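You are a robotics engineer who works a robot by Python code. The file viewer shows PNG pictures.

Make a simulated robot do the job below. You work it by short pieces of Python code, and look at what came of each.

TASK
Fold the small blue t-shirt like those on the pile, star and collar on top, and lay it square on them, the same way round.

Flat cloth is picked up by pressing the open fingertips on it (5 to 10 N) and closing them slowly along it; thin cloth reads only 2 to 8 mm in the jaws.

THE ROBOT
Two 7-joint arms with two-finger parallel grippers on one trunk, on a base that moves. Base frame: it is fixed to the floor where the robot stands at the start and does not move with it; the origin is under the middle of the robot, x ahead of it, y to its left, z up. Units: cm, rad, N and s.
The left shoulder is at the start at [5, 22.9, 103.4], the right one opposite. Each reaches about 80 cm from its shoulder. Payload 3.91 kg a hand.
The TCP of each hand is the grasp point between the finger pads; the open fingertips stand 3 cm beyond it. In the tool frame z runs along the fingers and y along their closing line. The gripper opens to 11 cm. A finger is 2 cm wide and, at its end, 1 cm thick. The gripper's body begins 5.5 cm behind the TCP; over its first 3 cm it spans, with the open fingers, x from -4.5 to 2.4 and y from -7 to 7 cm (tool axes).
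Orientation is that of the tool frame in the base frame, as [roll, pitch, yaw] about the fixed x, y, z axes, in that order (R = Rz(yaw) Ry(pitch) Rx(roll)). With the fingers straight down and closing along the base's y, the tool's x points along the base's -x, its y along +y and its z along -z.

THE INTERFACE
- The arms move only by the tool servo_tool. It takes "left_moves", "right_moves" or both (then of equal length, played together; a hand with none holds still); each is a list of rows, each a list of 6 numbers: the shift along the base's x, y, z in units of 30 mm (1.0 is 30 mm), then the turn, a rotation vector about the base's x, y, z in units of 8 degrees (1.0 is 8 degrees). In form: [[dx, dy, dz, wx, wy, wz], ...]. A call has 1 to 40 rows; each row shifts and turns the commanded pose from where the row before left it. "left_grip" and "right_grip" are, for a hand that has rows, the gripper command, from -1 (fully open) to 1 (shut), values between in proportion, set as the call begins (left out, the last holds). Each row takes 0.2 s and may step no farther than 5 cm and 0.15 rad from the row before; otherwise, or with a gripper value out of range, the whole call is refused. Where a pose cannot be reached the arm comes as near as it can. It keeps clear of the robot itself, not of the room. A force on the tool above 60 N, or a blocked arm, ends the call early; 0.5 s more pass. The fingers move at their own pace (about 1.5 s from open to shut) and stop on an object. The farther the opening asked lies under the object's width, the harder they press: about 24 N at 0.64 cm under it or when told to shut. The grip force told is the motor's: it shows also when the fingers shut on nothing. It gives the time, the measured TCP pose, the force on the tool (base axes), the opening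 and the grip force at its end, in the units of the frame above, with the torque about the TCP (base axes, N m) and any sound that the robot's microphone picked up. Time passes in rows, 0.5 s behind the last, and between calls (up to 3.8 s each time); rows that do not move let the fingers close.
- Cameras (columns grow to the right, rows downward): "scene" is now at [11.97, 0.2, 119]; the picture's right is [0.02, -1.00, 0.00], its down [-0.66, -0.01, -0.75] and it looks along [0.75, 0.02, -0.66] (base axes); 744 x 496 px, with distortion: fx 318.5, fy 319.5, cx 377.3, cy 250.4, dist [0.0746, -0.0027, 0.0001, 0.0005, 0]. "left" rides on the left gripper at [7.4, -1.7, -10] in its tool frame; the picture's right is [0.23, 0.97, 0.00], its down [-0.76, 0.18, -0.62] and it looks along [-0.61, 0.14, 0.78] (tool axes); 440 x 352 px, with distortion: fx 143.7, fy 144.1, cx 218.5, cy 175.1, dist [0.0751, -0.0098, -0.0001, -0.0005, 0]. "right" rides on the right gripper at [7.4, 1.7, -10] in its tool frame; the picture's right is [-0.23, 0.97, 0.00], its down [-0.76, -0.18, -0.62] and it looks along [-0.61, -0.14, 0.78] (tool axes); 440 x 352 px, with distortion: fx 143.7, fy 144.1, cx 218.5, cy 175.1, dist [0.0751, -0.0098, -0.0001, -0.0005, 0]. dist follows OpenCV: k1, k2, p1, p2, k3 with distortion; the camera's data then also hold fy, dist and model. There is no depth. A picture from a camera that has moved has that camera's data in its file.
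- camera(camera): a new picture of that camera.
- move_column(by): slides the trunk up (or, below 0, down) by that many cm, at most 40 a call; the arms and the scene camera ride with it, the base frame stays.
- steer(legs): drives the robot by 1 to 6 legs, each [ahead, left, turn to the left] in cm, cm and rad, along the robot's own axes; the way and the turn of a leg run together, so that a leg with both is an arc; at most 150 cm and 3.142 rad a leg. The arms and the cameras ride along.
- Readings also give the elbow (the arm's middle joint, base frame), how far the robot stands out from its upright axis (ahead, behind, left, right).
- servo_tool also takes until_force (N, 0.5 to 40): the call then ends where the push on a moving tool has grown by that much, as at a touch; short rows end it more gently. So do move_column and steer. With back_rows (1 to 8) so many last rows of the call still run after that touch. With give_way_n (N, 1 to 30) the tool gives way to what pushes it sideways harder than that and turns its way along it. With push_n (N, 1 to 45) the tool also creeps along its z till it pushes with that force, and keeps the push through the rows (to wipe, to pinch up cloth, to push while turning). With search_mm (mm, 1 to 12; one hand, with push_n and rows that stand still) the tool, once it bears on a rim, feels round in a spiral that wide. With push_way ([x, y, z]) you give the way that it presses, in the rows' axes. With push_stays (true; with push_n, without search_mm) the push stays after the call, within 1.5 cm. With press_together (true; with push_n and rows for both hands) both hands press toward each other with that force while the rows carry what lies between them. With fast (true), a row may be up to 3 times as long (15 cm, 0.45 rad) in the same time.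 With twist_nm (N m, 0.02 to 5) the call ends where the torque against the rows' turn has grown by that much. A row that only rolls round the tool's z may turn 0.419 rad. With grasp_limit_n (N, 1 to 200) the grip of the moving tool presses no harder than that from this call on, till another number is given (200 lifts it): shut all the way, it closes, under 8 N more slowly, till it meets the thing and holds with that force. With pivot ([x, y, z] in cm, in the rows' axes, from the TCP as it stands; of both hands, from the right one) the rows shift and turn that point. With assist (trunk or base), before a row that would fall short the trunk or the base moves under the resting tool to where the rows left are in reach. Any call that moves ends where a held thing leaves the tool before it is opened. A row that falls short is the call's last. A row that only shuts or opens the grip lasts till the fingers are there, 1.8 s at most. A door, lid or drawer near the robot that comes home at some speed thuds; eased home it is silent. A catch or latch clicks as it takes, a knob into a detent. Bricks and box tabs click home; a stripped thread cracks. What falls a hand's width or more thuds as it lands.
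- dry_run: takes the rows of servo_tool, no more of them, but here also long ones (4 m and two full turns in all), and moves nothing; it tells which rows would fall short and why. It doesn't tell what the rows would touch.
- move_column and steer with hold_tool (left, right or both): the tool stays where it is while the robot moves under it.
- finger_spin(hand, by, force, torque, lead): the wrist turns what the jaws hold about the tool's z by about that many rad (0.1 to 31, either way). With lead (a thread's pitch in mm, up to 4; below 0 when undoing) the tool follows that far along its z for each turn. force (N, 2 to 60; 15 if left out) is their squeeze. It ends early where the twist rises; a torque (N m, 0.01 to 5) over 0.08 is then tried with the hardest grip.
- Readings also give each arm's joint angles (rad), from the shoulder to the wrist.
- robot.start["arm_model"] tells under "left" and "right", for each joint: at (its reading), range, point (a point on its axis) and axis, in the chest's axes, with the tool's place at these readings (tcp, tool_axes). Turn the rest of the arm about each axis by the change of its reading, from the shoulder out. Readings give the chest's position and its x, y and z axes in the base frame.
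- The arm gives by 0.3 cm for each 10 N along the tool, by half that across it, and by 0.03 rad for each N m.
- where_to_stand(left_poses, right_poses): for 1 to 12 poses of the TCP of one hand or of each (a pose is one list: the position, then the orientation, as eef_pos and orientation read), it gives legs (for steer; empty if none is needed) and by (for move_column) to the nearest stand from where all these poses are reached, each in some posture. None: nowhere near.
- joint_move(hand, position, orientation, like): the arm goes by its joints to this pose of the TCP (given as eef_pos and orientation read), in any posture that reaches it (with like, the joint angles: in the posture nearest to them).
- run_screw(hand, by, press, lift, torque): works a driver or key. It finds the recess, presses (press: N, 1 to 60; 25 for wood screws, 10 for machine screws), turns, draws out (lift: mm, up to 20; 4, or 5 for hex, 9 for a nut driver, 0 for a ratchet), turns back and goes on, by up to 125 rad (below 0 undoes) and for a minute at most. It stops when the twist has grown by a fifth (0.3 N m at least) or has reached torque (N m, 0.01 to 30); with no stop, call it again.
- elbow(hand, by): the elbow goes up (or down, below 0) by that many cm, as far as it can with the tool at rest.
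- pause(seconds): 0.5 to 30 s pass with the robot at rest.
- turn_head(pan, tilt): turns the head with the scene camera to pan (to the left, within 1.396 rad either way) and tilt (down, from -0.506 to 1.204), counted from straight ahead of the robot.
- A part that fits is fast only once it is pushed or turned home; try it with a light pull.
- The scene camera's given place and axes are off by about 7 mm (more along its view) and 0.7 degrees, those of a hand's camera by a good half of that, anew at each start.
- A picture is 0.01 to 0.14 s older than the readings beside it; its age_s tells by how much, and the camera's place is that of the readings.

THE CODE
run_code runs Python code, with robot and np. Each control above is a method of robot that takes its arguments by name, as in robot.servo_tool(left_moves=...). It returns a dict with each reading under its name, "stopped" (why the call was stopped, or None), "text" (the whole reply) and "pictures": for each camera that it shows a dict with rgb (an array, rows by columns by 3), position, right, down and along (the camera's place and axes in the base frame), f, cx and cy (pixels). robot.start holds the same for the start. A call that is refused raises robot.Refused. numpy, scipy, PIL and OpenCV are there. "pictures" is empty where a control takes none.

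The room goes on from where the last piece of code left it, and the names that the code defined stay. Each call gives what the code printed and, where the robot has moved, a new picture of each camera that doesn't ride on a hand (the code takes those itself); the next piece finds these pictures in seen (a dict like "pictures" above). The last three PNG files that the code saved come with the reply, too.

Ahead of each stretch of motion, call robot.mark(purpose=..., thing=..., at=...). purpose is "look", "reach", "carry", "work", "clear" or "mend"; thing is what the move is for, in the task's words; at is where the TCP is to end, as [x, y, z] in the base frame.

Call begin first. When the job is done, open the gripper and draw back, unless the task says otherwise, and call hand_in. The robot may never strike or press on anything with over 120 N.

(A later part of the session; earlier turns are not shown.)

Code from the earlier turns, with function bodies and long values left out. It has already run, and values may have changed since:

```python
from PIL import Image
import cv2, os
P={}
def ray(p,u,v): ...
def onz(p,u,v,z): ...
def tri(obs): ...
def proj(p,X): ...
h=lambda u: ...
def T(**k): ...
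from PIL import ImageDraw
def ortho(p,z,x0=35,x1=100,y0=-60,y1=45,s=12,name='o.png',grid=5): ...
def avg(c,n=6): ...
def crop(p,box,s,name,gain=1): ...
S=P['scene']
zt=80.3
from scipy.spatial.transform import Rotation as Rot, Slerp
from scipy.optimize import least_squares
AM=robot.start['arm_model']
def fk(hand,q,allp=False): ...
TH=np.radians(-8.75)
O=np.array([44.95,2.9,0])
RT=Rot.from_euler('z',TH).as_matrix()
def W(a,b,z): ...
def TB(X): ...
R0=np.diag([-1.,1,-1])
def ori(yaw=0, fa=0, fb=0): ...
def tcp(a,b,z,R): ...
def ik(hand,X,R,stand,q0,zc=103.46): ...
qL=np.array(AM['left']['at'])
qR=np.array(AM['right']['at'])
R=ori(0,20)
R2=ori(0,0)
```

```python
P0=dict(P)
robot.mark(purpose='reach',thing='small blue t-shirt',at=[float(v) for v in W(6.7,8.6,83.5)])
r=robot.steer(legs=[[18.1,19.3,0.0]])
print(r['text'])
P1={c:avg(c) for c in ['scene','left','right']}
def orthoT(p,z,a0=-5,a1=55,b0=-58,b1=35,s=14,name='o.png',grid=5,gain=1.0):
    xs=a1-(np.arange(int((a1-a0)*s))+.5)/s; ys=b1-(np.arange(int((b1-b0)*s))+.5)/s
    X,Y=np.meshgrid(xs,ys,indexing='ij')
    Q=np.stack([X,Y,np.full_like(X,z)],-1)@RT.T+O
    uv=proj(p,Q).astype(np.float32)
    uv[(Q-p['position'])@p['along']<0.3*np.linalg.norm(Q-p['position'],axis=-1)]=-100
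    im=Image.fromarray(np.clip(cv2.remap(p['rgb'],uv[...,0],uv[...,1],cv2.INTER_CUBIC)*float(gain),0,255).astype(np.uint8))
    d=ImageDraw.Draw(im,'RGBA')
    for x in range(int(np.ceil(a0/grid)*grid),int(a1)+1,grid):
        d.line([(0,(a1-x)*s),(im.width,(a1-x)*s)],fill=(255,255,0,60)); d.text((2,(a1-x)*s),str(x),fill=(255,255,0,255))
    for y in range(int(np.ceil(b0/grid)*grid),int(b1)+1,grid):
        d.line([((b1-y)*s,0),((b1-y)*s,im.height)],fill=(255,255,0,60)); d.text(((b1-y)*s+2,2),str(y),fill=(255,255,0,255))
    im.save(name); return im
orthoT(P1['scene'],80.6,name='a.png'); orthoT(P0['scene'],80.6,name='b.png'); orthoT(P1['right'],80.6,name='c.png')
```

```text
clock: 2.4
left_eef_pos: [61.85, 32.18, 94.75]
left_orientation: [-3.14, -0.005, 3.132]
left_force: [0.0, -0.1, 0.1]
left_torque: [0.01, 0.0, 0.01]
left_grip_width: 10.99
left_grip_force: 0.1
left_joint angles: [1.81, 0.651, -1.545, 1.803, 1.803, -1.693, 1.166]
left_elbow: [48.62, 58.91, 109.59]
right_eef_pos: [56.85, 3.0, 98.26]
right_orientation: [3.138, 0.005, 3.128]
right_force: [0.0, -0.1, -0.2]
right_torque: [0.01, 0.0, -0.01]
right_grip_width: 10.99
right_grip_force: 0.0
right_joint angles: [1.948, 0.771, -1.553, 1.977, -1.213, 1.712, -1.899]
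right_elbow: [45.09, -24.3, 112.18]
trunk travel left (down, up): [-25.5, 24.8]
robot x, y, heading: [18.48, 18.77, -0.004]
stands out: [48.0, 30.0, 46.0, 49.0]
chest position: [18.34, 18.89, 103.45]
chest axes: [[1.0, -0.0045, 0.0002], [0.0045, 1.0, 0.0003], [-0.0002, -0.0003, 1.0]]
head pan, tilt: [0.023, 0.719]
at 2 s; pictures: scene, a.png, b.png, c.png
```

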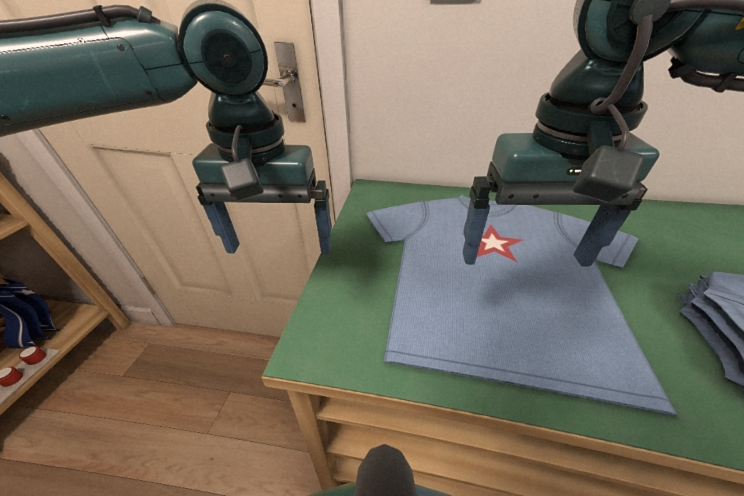

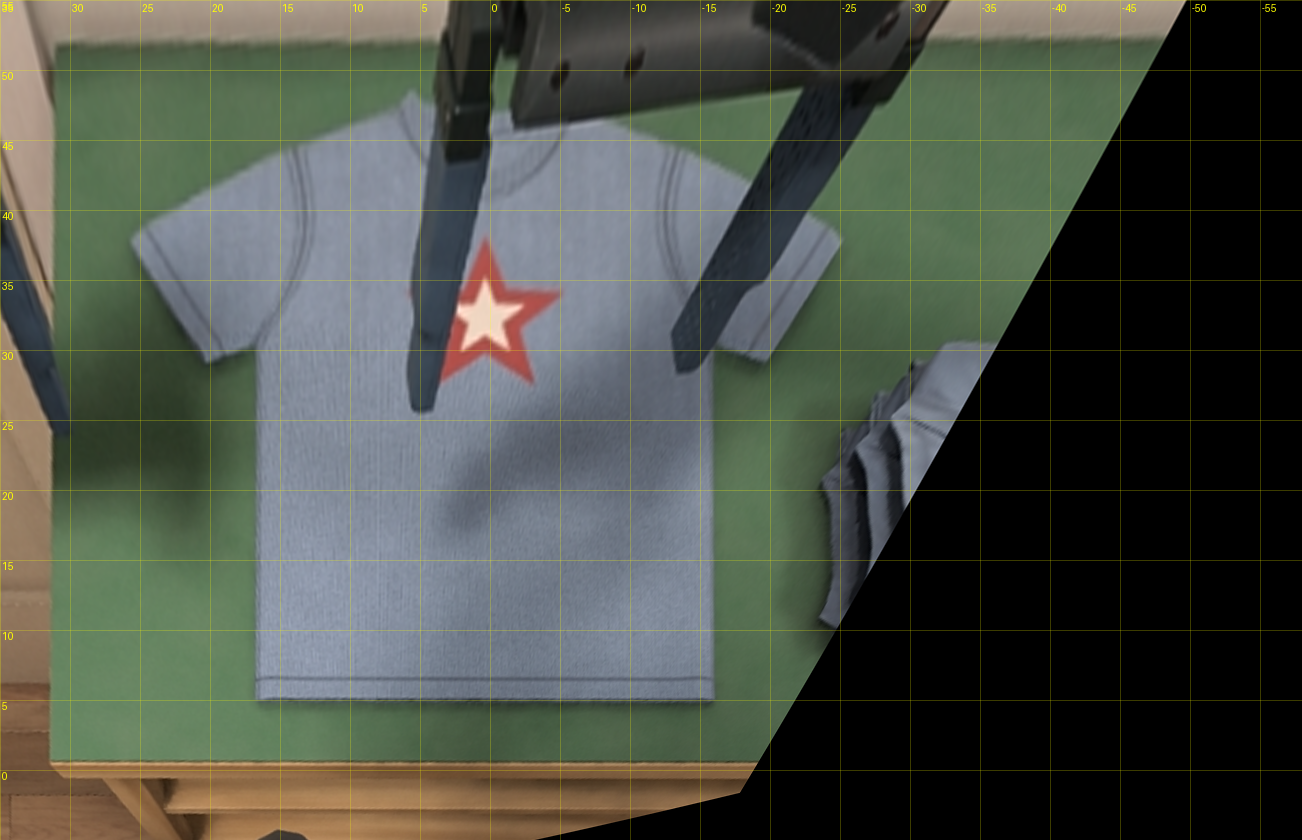

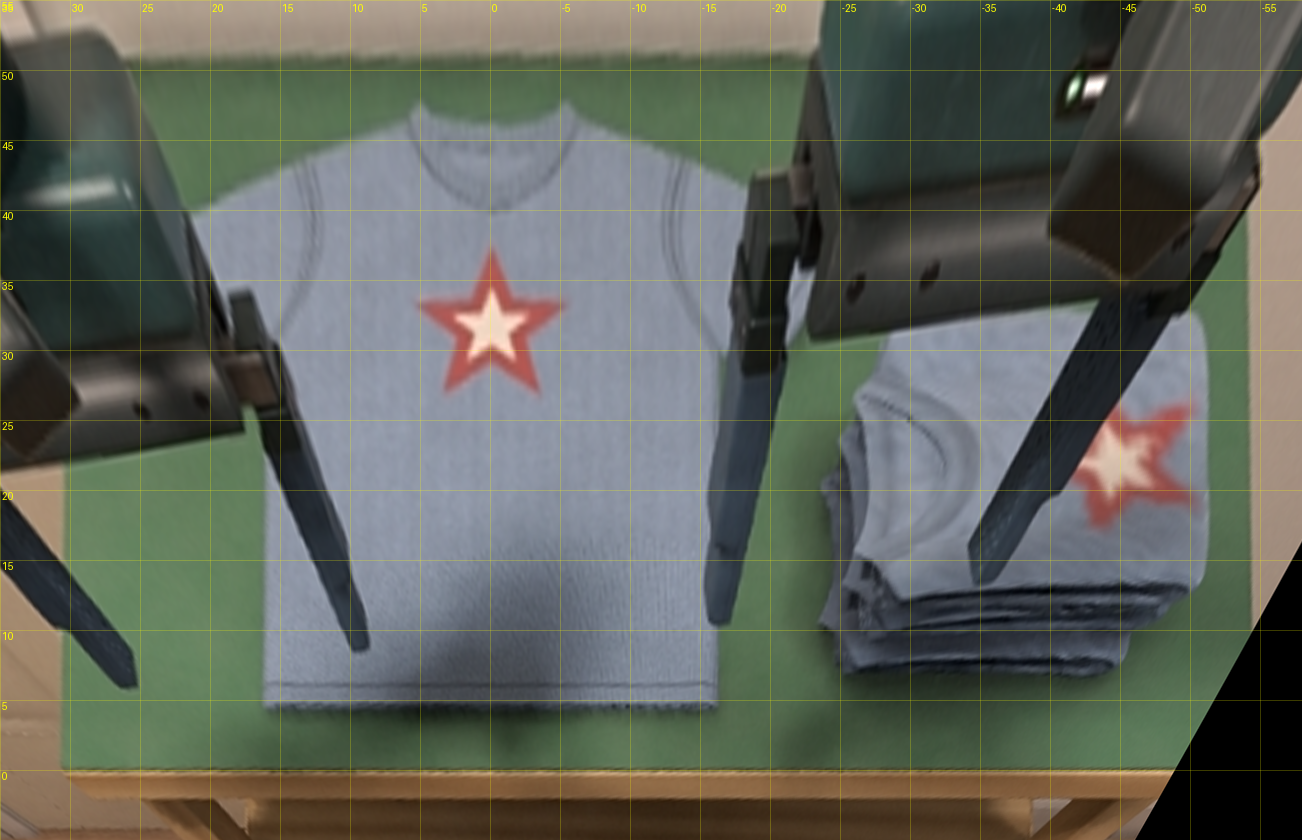

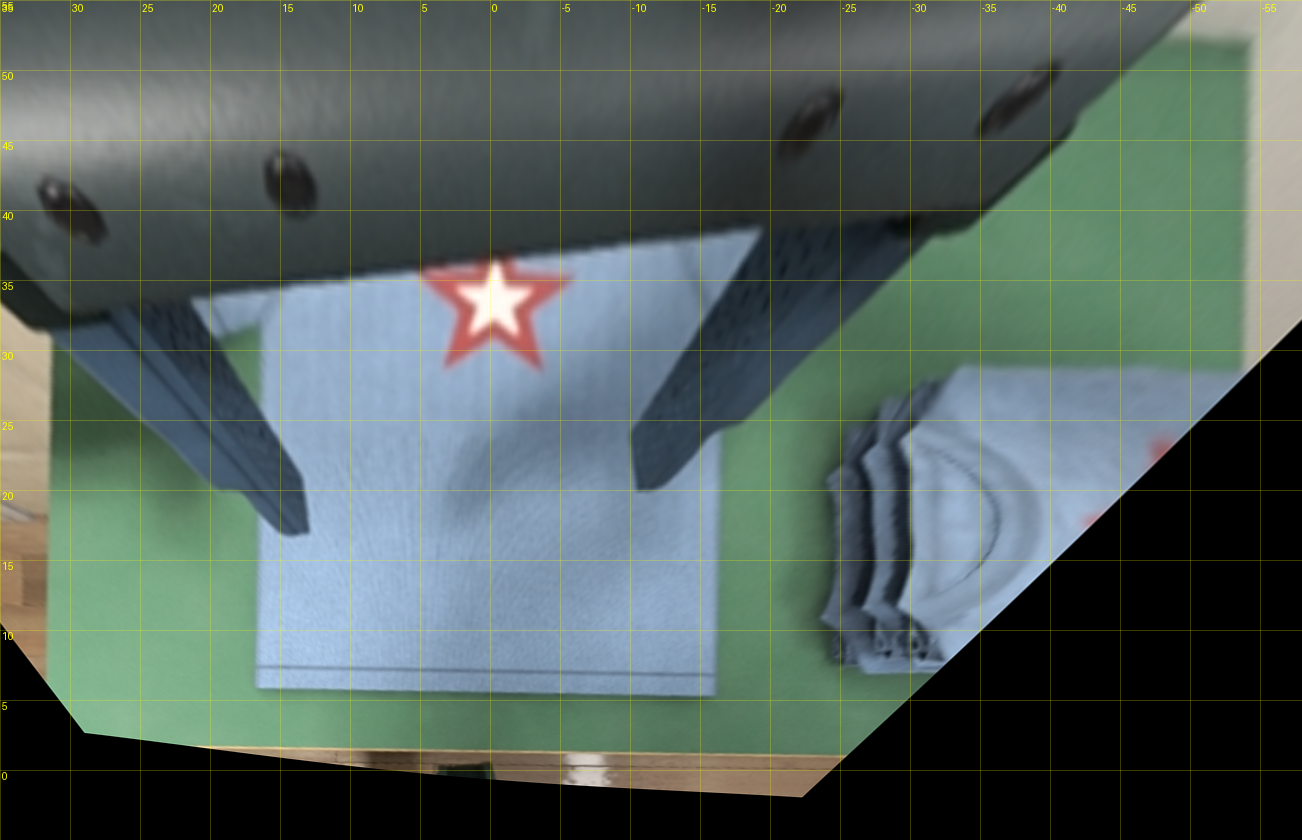

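```python
def o2p(p,x,y,z=80.6,s=14,a1=55,b1=35): return proj(p,W(a1-(y+.5)/s,b1-(x+.5)/s,z))
obs=[]
for nm,xy in dict(hL=(256,700),hR=(714,701),sT=(485,236),sRA=(563,292),sRL=(535,386),FL=(50,762),apL=(256,345),slL=(207,364),stL=(131,241),stR=(842,239),slR=(765,364),sC=(486,317),nL=(411,91)).items(): obs.append(('scene',P1['scene'],nm,o2p(P1['scene'],*xy)))
for nm,xy in dict(hL=(264,707),hR=(718,707),sT=(492,245),sRA=(569,301),sRL=(542,396),sLL=(443,396),sC=(492,326),FL=(61,769),nL=(417,101),nR=(567,101)).items(): obs.append(('scene',P0['scene'],nm,o2p(P0['scene'],*xy)))
for nm,xy in dict(hL=(256,687),hR=(715,696),sC=(494,300),sRL=(543,372),sLL=(444,371),sRA=(573,277),apL=(262,323),slL=(218,339)).items(): obs.append(('right',P1['right'],nm,o2p(P1['right'],*xy)))
for nm,uv in dict(stR=(107,838),slR=(220,735),hR=(78,88),hL=(1396,540)).items(): obs.append(('left',P0['left'],nm,np.array([uv[0]/6-.5,80+uv[1]/6-.5])))
for nm,uv in dict(hL=(812,285),hR=(470,307)).items(): obs.append(('right',P0['right'],nm,h(np.array(uv))))
obs.append(('left',P0['left'],'FL',h(np.array((615,345)))))
def corr(p,c):
    B=np.array([p['right'],p['down'],p['along']]).T
    B2=B@Rot.from_rotvec(c[3:]).as_matrix();q=dict(p)
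    q['position']=p['position']+B@c[:3];q['right'],q['down'],q['along']=B2.T;return q
names=sorted({o[2] for o in obs});cams=['scene','left','right']
X0={}
for c,p,n,uv in obs: X0.setdefault(n,onz(p,*uv,80.5)[:2])
tips=[]
for hand,uvs in (('left',[(466,505),(651,508)]),('right',[(940,527),(1171,531)])):
    Rr=Rot.from_euler('xyz',robot.start[hand+'_orientation']).as_matrix()
    for sg,uv in zip((1,-1),uvs): tips.append((np.array(robot.start[hand+'_eef_pos'])+Rr@np.array([0.9,6*sg,3]),h(np.array(uv))))
def unpack(x): return {c:x[6*i:6*i+6] for i,c in enumerate(cams)},x[18],{n:x[19+2*i:21+2*i] for i,n in enumerate(names)}
ZFIX=None
def res(x):
    C,z,X=unpack(x);r=[]
    for c,p,n,uv in obs: r+=list((proj(corr(p,C[c]),np.r_[X[n],z-(0.4 if n=='FL' else 0)])-uv)/0.7)
    for Xt,uv in tips: r+=list((proj(corr(P0['scene'],C['scene']),Xt)-uv)/3)
    r+=list(C['scene']/np.r_[.4,.4,.7,[.008]*3])
    for c in cams[1:]: r+=list(C[c]/np.r_[.35,.35,.4,[.007]*3])
    if ZFIX: r.append((z-ZFIX)/.15)
    return np.array(r)
s=least_squares(res,np.r_[np.zeros(18),80.5,np.concatenate([X0[n] for n in names])])
C,zs,X=unpack(s.x);print(zs,np.sqrt(np.mean(s.fun**2)))
for c in cams: print(c,C[c][:3],np.degrees(C[c][3:]))
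for n in names: print(n,TB(np.r_[X[n],0])[:2])
print([proj(corr(P0['scene'],C['scene']),Xt)-uv for Xt,uv in tips])
s0,s1,r1=corr(P0['scene'],C['scene']),corr(P1['scene'],C['scene']),corr(P1['right'],C['right'])
for nm,(a,b) in dict(neckfar=((857,397),(901,438)),necknear=((855,552),(898,607))).items():
    Xp,e=tri([(s0,*o2p(P0['scene'],*a)),(r1,*o2p(P1['right'],*b))]);print(nm,TB(Xp),e)
orthoT(s0,86,0,32,-52,-18,s=26,name='a.png',gain=1.3);orthoT(r1,86,0,32,-52,-18,s=26,name='b.png')
```

```text
80.51918663799901 0.5540964062746676
scene [ 0.19  0.02 -0.61] [ 0.47 -0.    0.09]
left [-0.03  0.13  0.59] [-0.12  0.19  0.14]
right [-0.07 -0.23 -0.38] [ 0.12  0.15 -0.91]
FL [ 0.88 31.65]
apL [31.26 16.49]
hL [ 5.24 16.53]
hR [  5.04 -16.63]
nL [49.98  5.23]
nR [49.96 -5.72]
sC [33.24 -0.23]
sLL [28.07  3.36]
sRA [35.05 -5.86]
sRL [28.13 -3.82]
sT [39.23 -0.21]
slL [30.   19.89]
slR [ 29.75 -20.58]
stL [38.97 25.68]
stR [ 38.78 -26.21]
[array([-0.12,  1.73]), array([0.14, 1.53]), array([ 0.64, -1.24]), array([-0.07, -0.29])]
neckfar [ 20.71 -24.66  85.05] [np.float64(0.04), np.float64(0.04)]
necknear [ 10.36 -24.39  85.27] [np.float64(0.03), np.float64(0.03)]
at 2 s; pictures: a.png, b.png
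```

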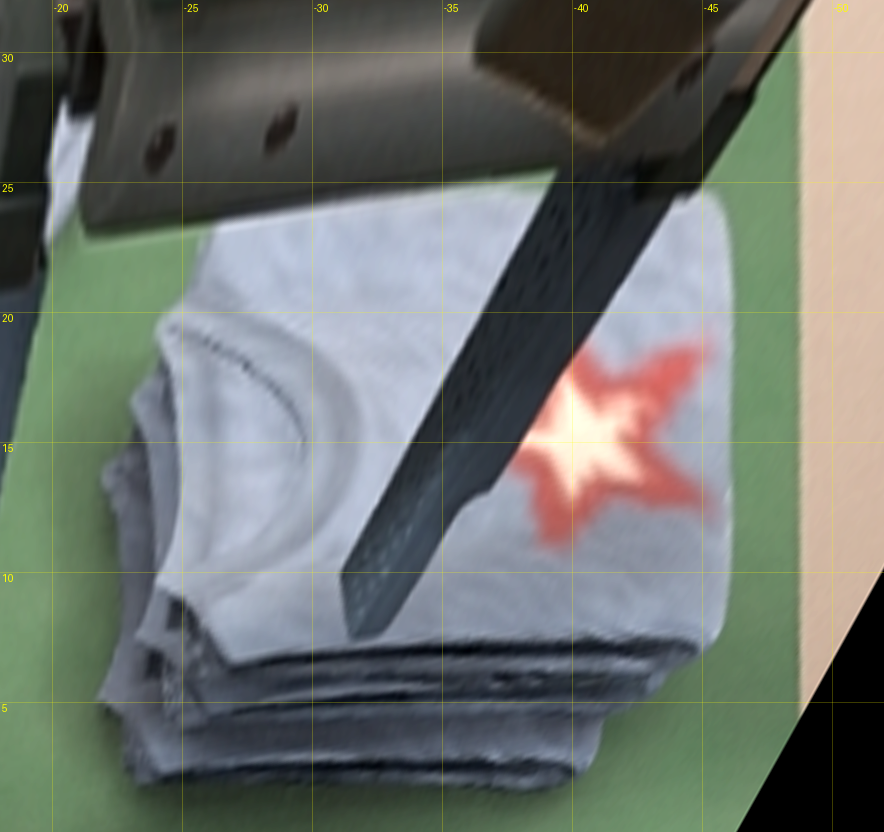

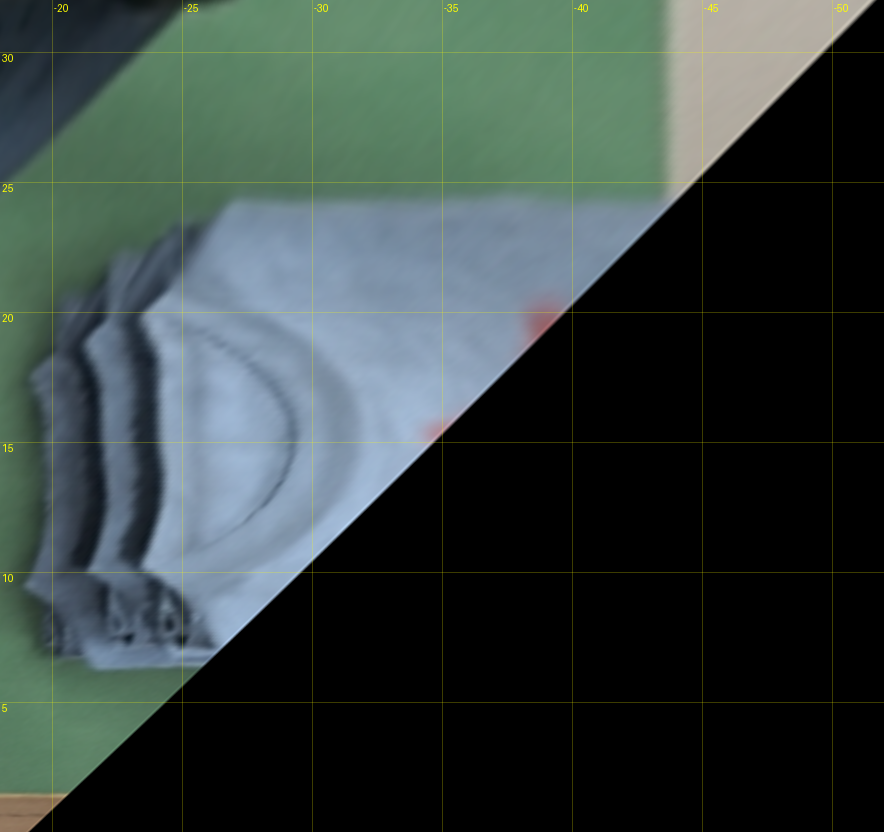

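```python
from scipy.interpolate import CubicSpline, PchipInterpolator
from scipy.spatial.transform import RotationSpline
last=r
def pose(hand): return np.array(last[hand+'_eef_pos'],float),Rot.from_euler('xyz',last[hand+'_orientation']).as_matrix()
def tip(hand):
    p,R=pose(hand);return TB(p+3*R[:,2])
def G(w): return float(np.clip(1-2*w/11,-1,1))
def rows_from(poses):
    out=[]
    for (p0,Ra),(p1,Rb) in zip(poses[:-1],poses[1:]):
        out.append([float(v) for v in np.r_[(p1-p0)/3,Rot.from_matrix(Rb@Ra.T).as_rotvec()/np.radians(8)]])
    return out
def ease(n,k=.7):
    t=np.arange(n+1)/n;return (1-k)*t+k*(1-np.cos(np.pi*t))/2
def path(hand,wps,n,ts=None,k=.7):
    # wps: (a,b,z of the fingertips in the table frame, R)
    pts=np.array([tip(hand)]+[w[:3] for w in wps],float);Rs=Rot.from_matrix([pose(hand)[1]]+[w[3] for w in wps])
    if ts is None:
        d=np.r_[0,np.cumsum(np.linalg.norm(np.diff(pts,axis=0),axis=1)+1e-3)];ts=d/d[-1]
    else: ts=np.r_[0,ts]
    t=np.clip(ease(n,k),0,1);Xs=PchipInterpolator(ts,pts)(t);Rm=Slerp(ts,Rs)(t).as_matrix()
    return rows_from([(tcp(*x,R),R) for x,R in zip(Xs,Rm)])
def chk(*rr):
    for x in rr:
        x=np.array(x);print('rows',len(x),'max step',round(np.linalg.norm(x[:,:3],axis=1).max()*3,2),'max turn',round(np.linalg.norm(x[:,3:],axis=1).max()*np.radians(8),3))
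def show(r):
    global last;last=r
    print('t',r['clock'],'stopped',r['stopped'],'chest',r['chest position'])
    for hd in ('left','right'): print(' ',hd,'tip',tip(hd),'F',r[hd+'_force'],'w',r[hd+'_grip_width'],'gf',r[hd+'_grip_force'],'q',r[hd+'_joint angles'])
    known=('clock','left_','right_','trunk','robot x','stands','chest','head')
    for l in r['text'].split('\n'):
        if not l.startswith(known): print('  >',l)
def go(**k):
    r=robot.servo_tool(**k);show(r);return r
def cam(c,n=4): return corr(avg(c,n),C[c])
def save(p,name,s=2,gain=1): crop(p,(0,0,p['rgb'].shape[1],p['rgb'].shape[0]),s,name,gain)
def ml(a,b,z): return [round(float(v),1) for v in W(a,b,z)]
RL=ori(0,0);RR=ori(0,25)
Lr=path('left',[(8,14,88,RL),(7.2,8.9,83.5,RL)],16,ts=[.7,1])
Rr_=path('right',[(36,7.5,88.5,ori(0,22)),(44.5,8.8,83.5,RR)],16,ts=[.7,1])
chk(Lr,Rr_)
print(robot.dry_run(left_moves=Lr+[[0,0,-1.1,0,0,0]],right_moves=Rr_+[[0,0,-1.1,0,0,0]])['text'])
```

```text
rows 16 max step 2.2 max turn 0.018
rows 16 max step 3.0 max turn 0.05
every row is in reach
at 2 s; pictures: scene
```

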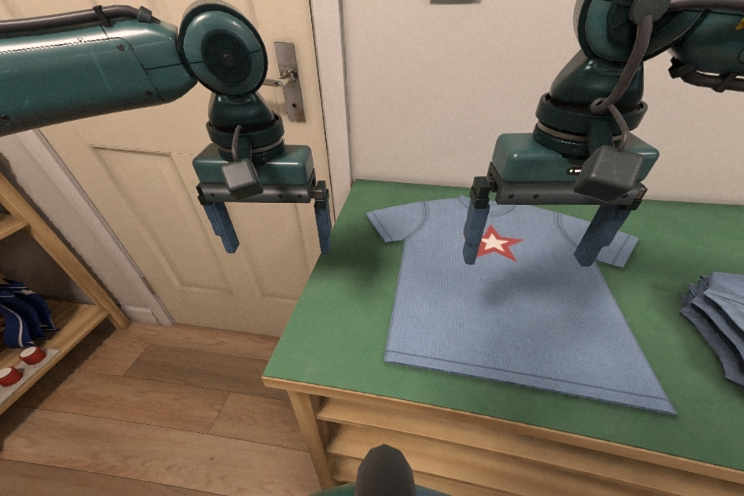

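```python
robot.mark(purpose='reach',thing='small blue t-shirt',at=ml(7.2,8.9,83.3))
go(left_moves=Lr,right_moves=Rr_,left_grip=G(4.5),right_grip=G(4.5))
P2={c:cam(c) for c in cams}
save(P2['left'],'a.png',2.5);save(P2['right'],'b.png',2.5)
i1=orthoT(P2['left'],80.5,-3,17,-5,22,s=25,name='t.png');i2=orthoT(P2['right'],80.5,34,54,-5,22,s=25,name='t.png')
def side(ims,name):
    im=Image.new('RGB',(sum(i.width for i in ims),max(i.height for i in ims)));x=0
    for i in ims: im.paste(i,(x,0));x+=i.width
    im.save(name)
os.remove('t.png');side([i1,i2],'c.png')
```

```text
t 6.0 stopped None chest [18.38, 18.95, 103.55]
  left tip [ 7.18  8.96 83.47] F [0.0, -0.1, 0.0] w 4.46 gf 0.1 q [1.702, 0.033, -1.634, 1.703, 1.691, -1.494, 1.517]
  right tip [44.56  8.82 83.5 ] F [0.3, 0.0, -0.1] w 4.56 gf 0.0 q [1.611, 0.154, -1.695, 0.679, -1.737, 1.194, -2.412]
  > left joints allow a turn about the tool's z of: [4.363, -2.094]
  > right joints allow a turn about the tool's z of: [5.411, -0.524]
at 6 s; pictures: scene, a.png, b.png, c.png
```

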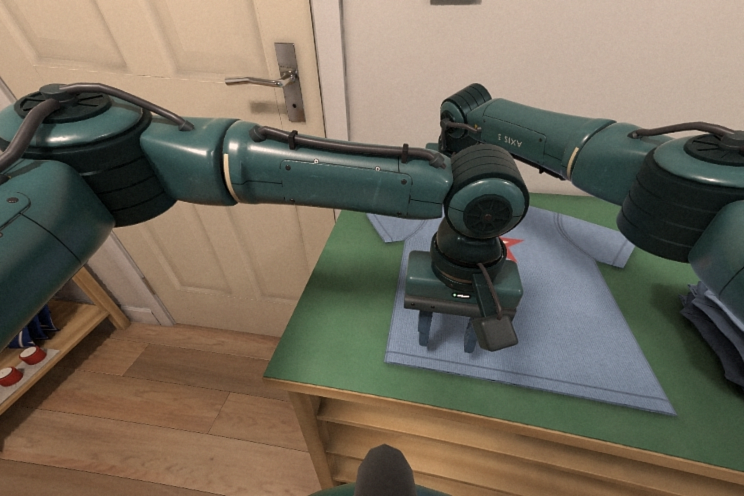

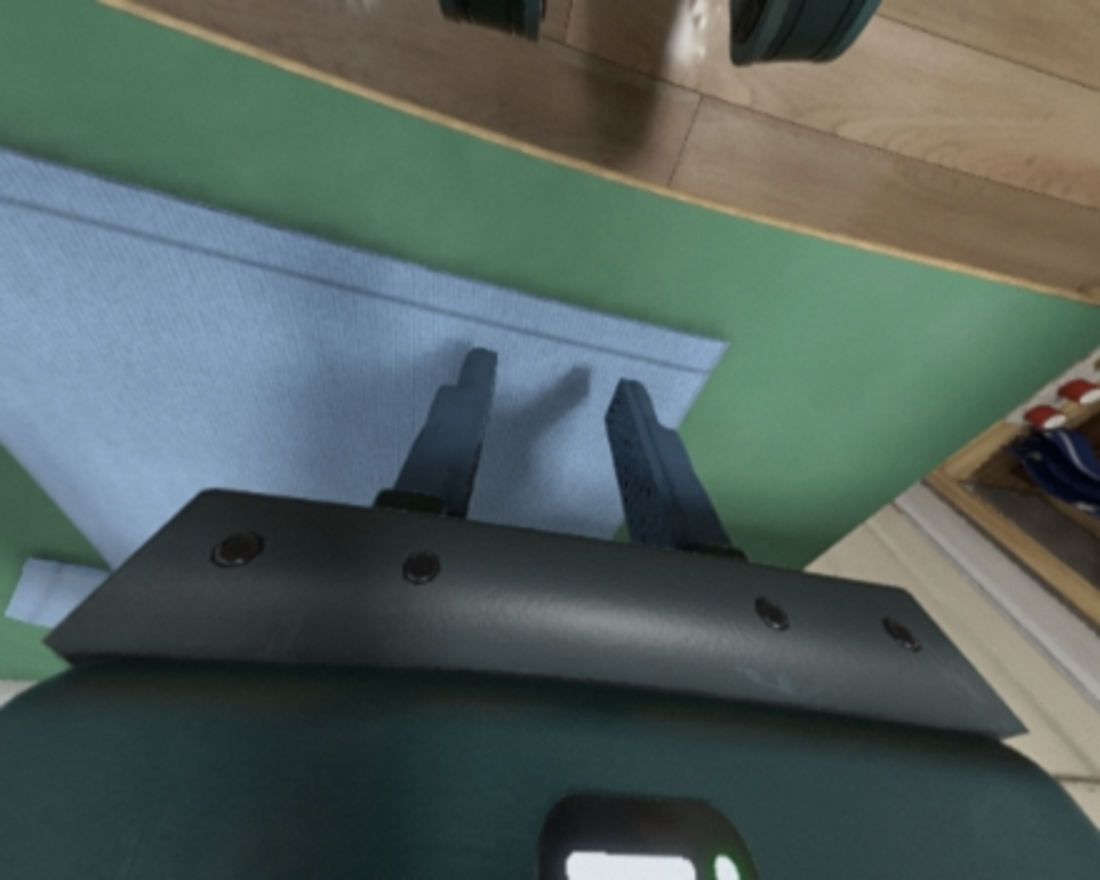

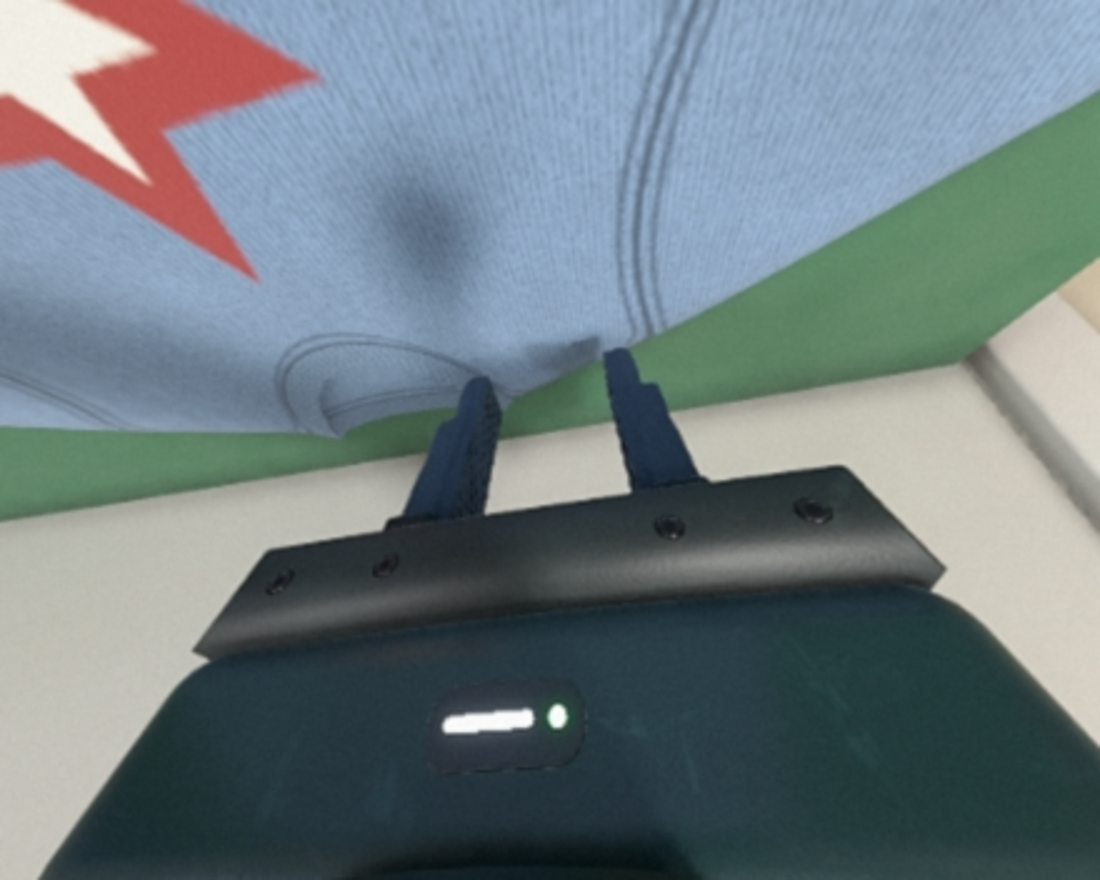

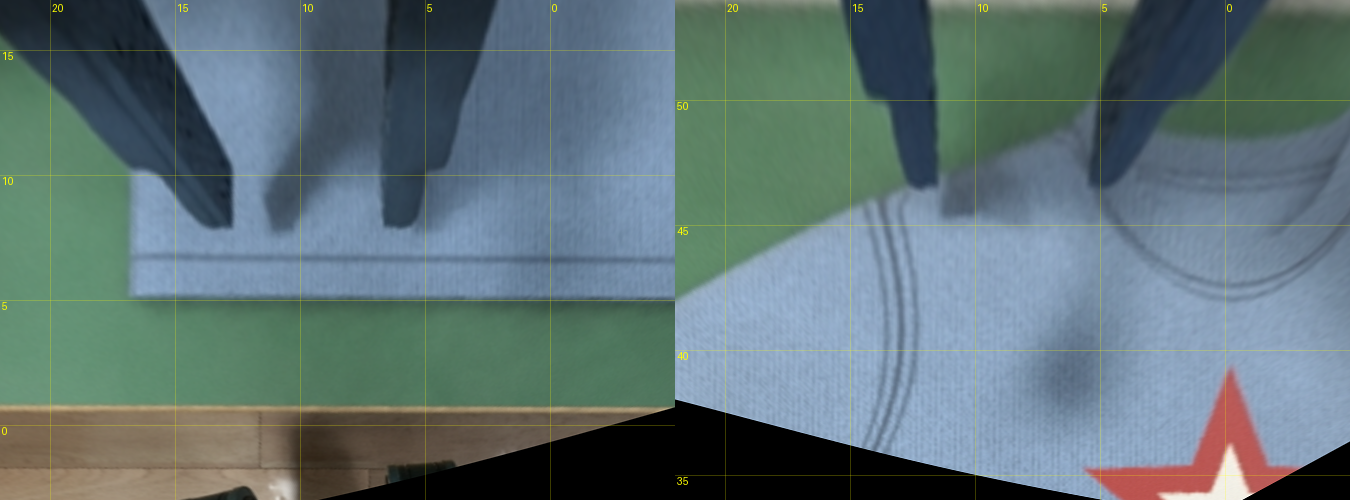

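```python
Z=[0.]*6
Lr=path('left',[(7.0,8.9,81.9,RL)],4)+[Z]*5
Rr_=path('right',[(45.3,8.8,82.2,RR)],4)+[Z]*5
r=go(left_moves=Lr,right_moves=Rr_,push_n=7,push_way=[0,0,-1])
print(r['left_torque'],r['right_torque'])
P3={c:cam(c) for c in cams[1:]}
crop(P3['left'],(130,90,310,230),6,'a.png');crop(P3['right'],(130,90,310,230),6,'b.png')
```

```text
t 7.9 stopped None chest [18.28, 18.95, 103.56]
  left tip [ 6.99  8.88 80.17] F [1.2, 0.7, 7.7] w 4.46 gf 0.1 q [1.644, 0.026, -1.684, 1.709, 1.625, -1.447, 1.531]
  right tip [45.3   8.8  80.94] F [-1.1, -1.0, 7.6] w 4.46 gf 0.1 q [1.56, 0.119, -1.7, 0.599, -1.745, 1.136, -2.443]
  > left joints allow a turn about the tool's z of: [4.538, -1.396]
  > right joints allow a turn about the tool's z of: [5.411, -0.524]
[0.03, 0.0, 0.0] [0.03, 0.02, 0.0]
at 8 s; pictures: scene, a.png, b.png
```

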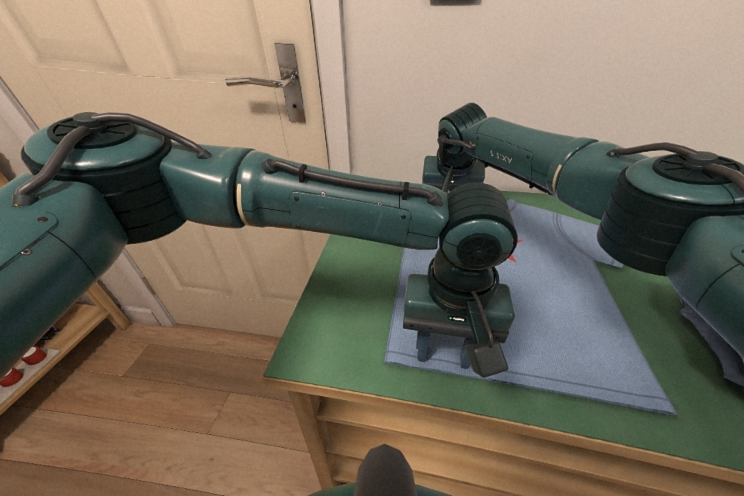

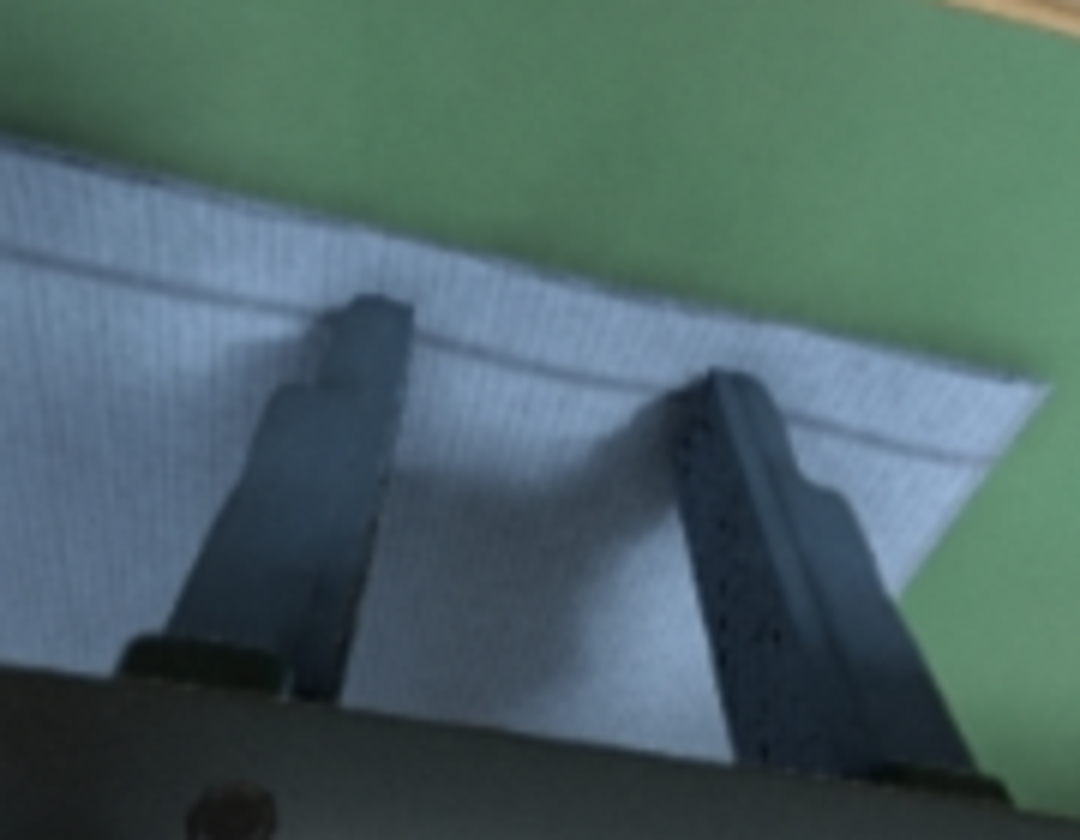

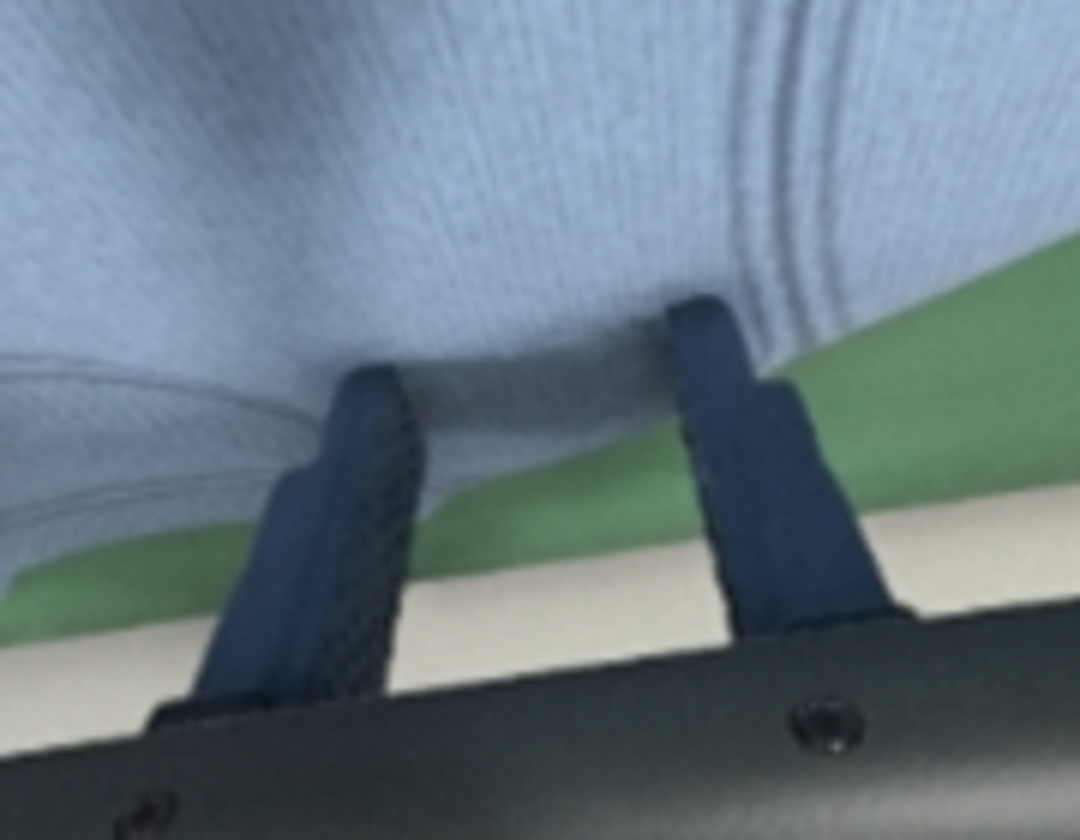

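```python
r=go(left_moves=[Z]*9,right_moves=[Z]*9,left_grip=1,right_grip=1,push_n=7,push_way=[0,0,-1],grasp_limit_n=24)
P3={c:cam(c) for c in cams}
crop(P3['left'],(130,90,310,230),6,'a.png');crop(P3['right'],(130,90,310,230),6,'b.png');crop(P3['scene'],(370,300,540,410),7,'c.png',1.5)
```

```text
t 11.3 stopped None chest [18.29, 18.95, 103.54]
  left tip [ 6.99  8.8  80.18] F [1.2, -1.6, 7.4] w 0.29 gf 24.1 q [1.641, 0.023, -1.681, 1.7, 1.63, -1.454, 1.525]
  right tip [45.25  8.91 80.92] F [-0.8, 0.7, 7.2] w 0.24 gf 24.3 q [1.56, 0.115, -1.702, 0.599, -1.747, 1.138, -2.442]
  > left joints allow a turn about the tool's z of: [4.538, -1.396]
  > right joints allow a turn about the tool's z of: [5.411, -0.524]
at 11 s; pictures: scene, a.png, b.png, c.png
```

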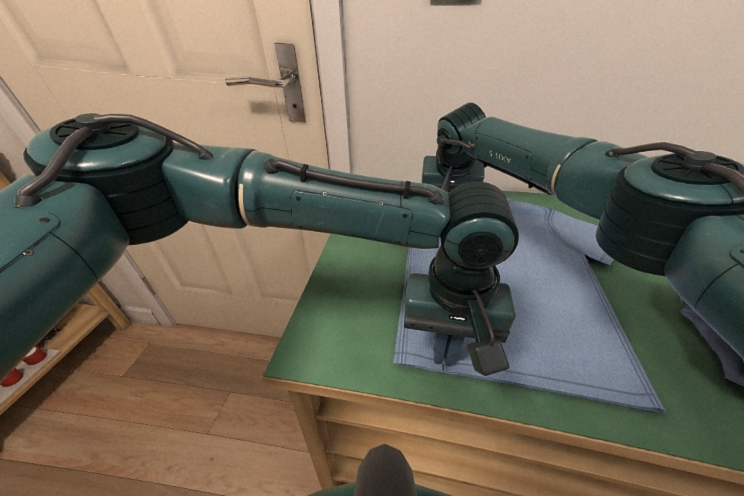

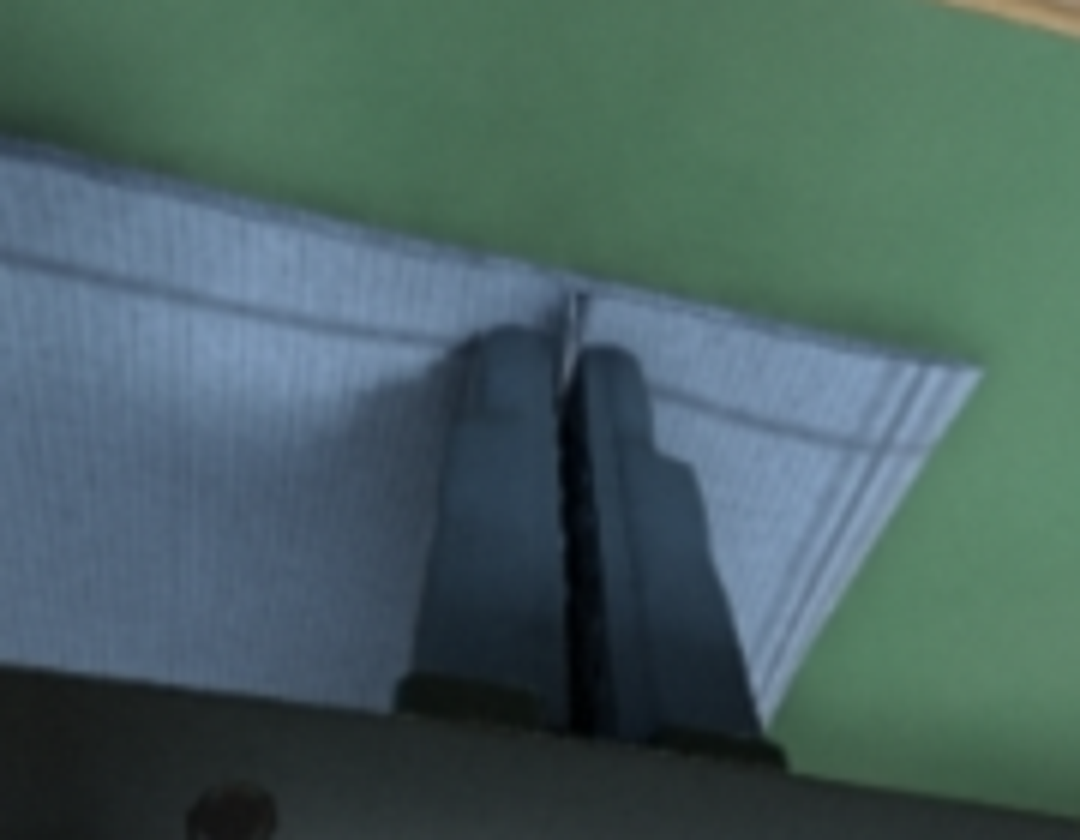

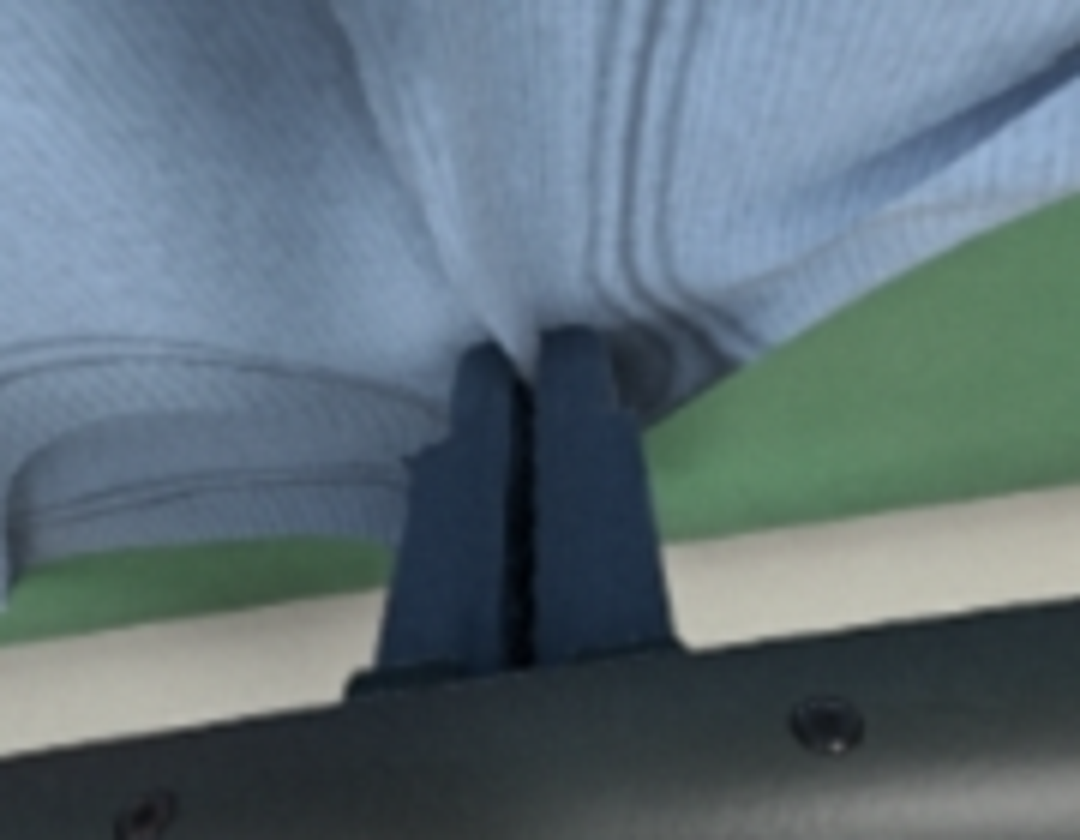

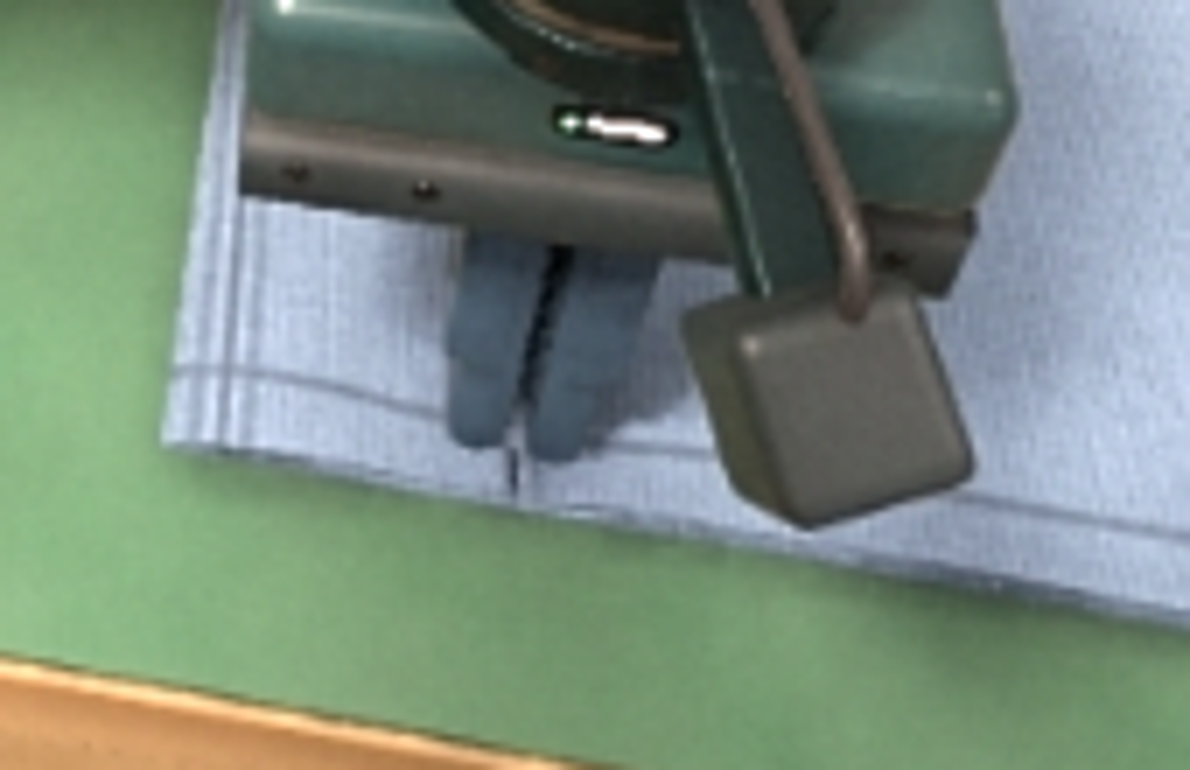

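```python
i1=orthoT(P3['left'],80.5,0,20,0,22,s=30,name='a.png',grid=2,gain=1.3)
i2=orthoT(P3['scene'],80.5,0,50,-28,28,s=18,name='b.png',gain=1.3)
save(P3['right'],'c.png',2.5)
```

```text
at 11 s; pictures: a.png, b.png, c.png
```

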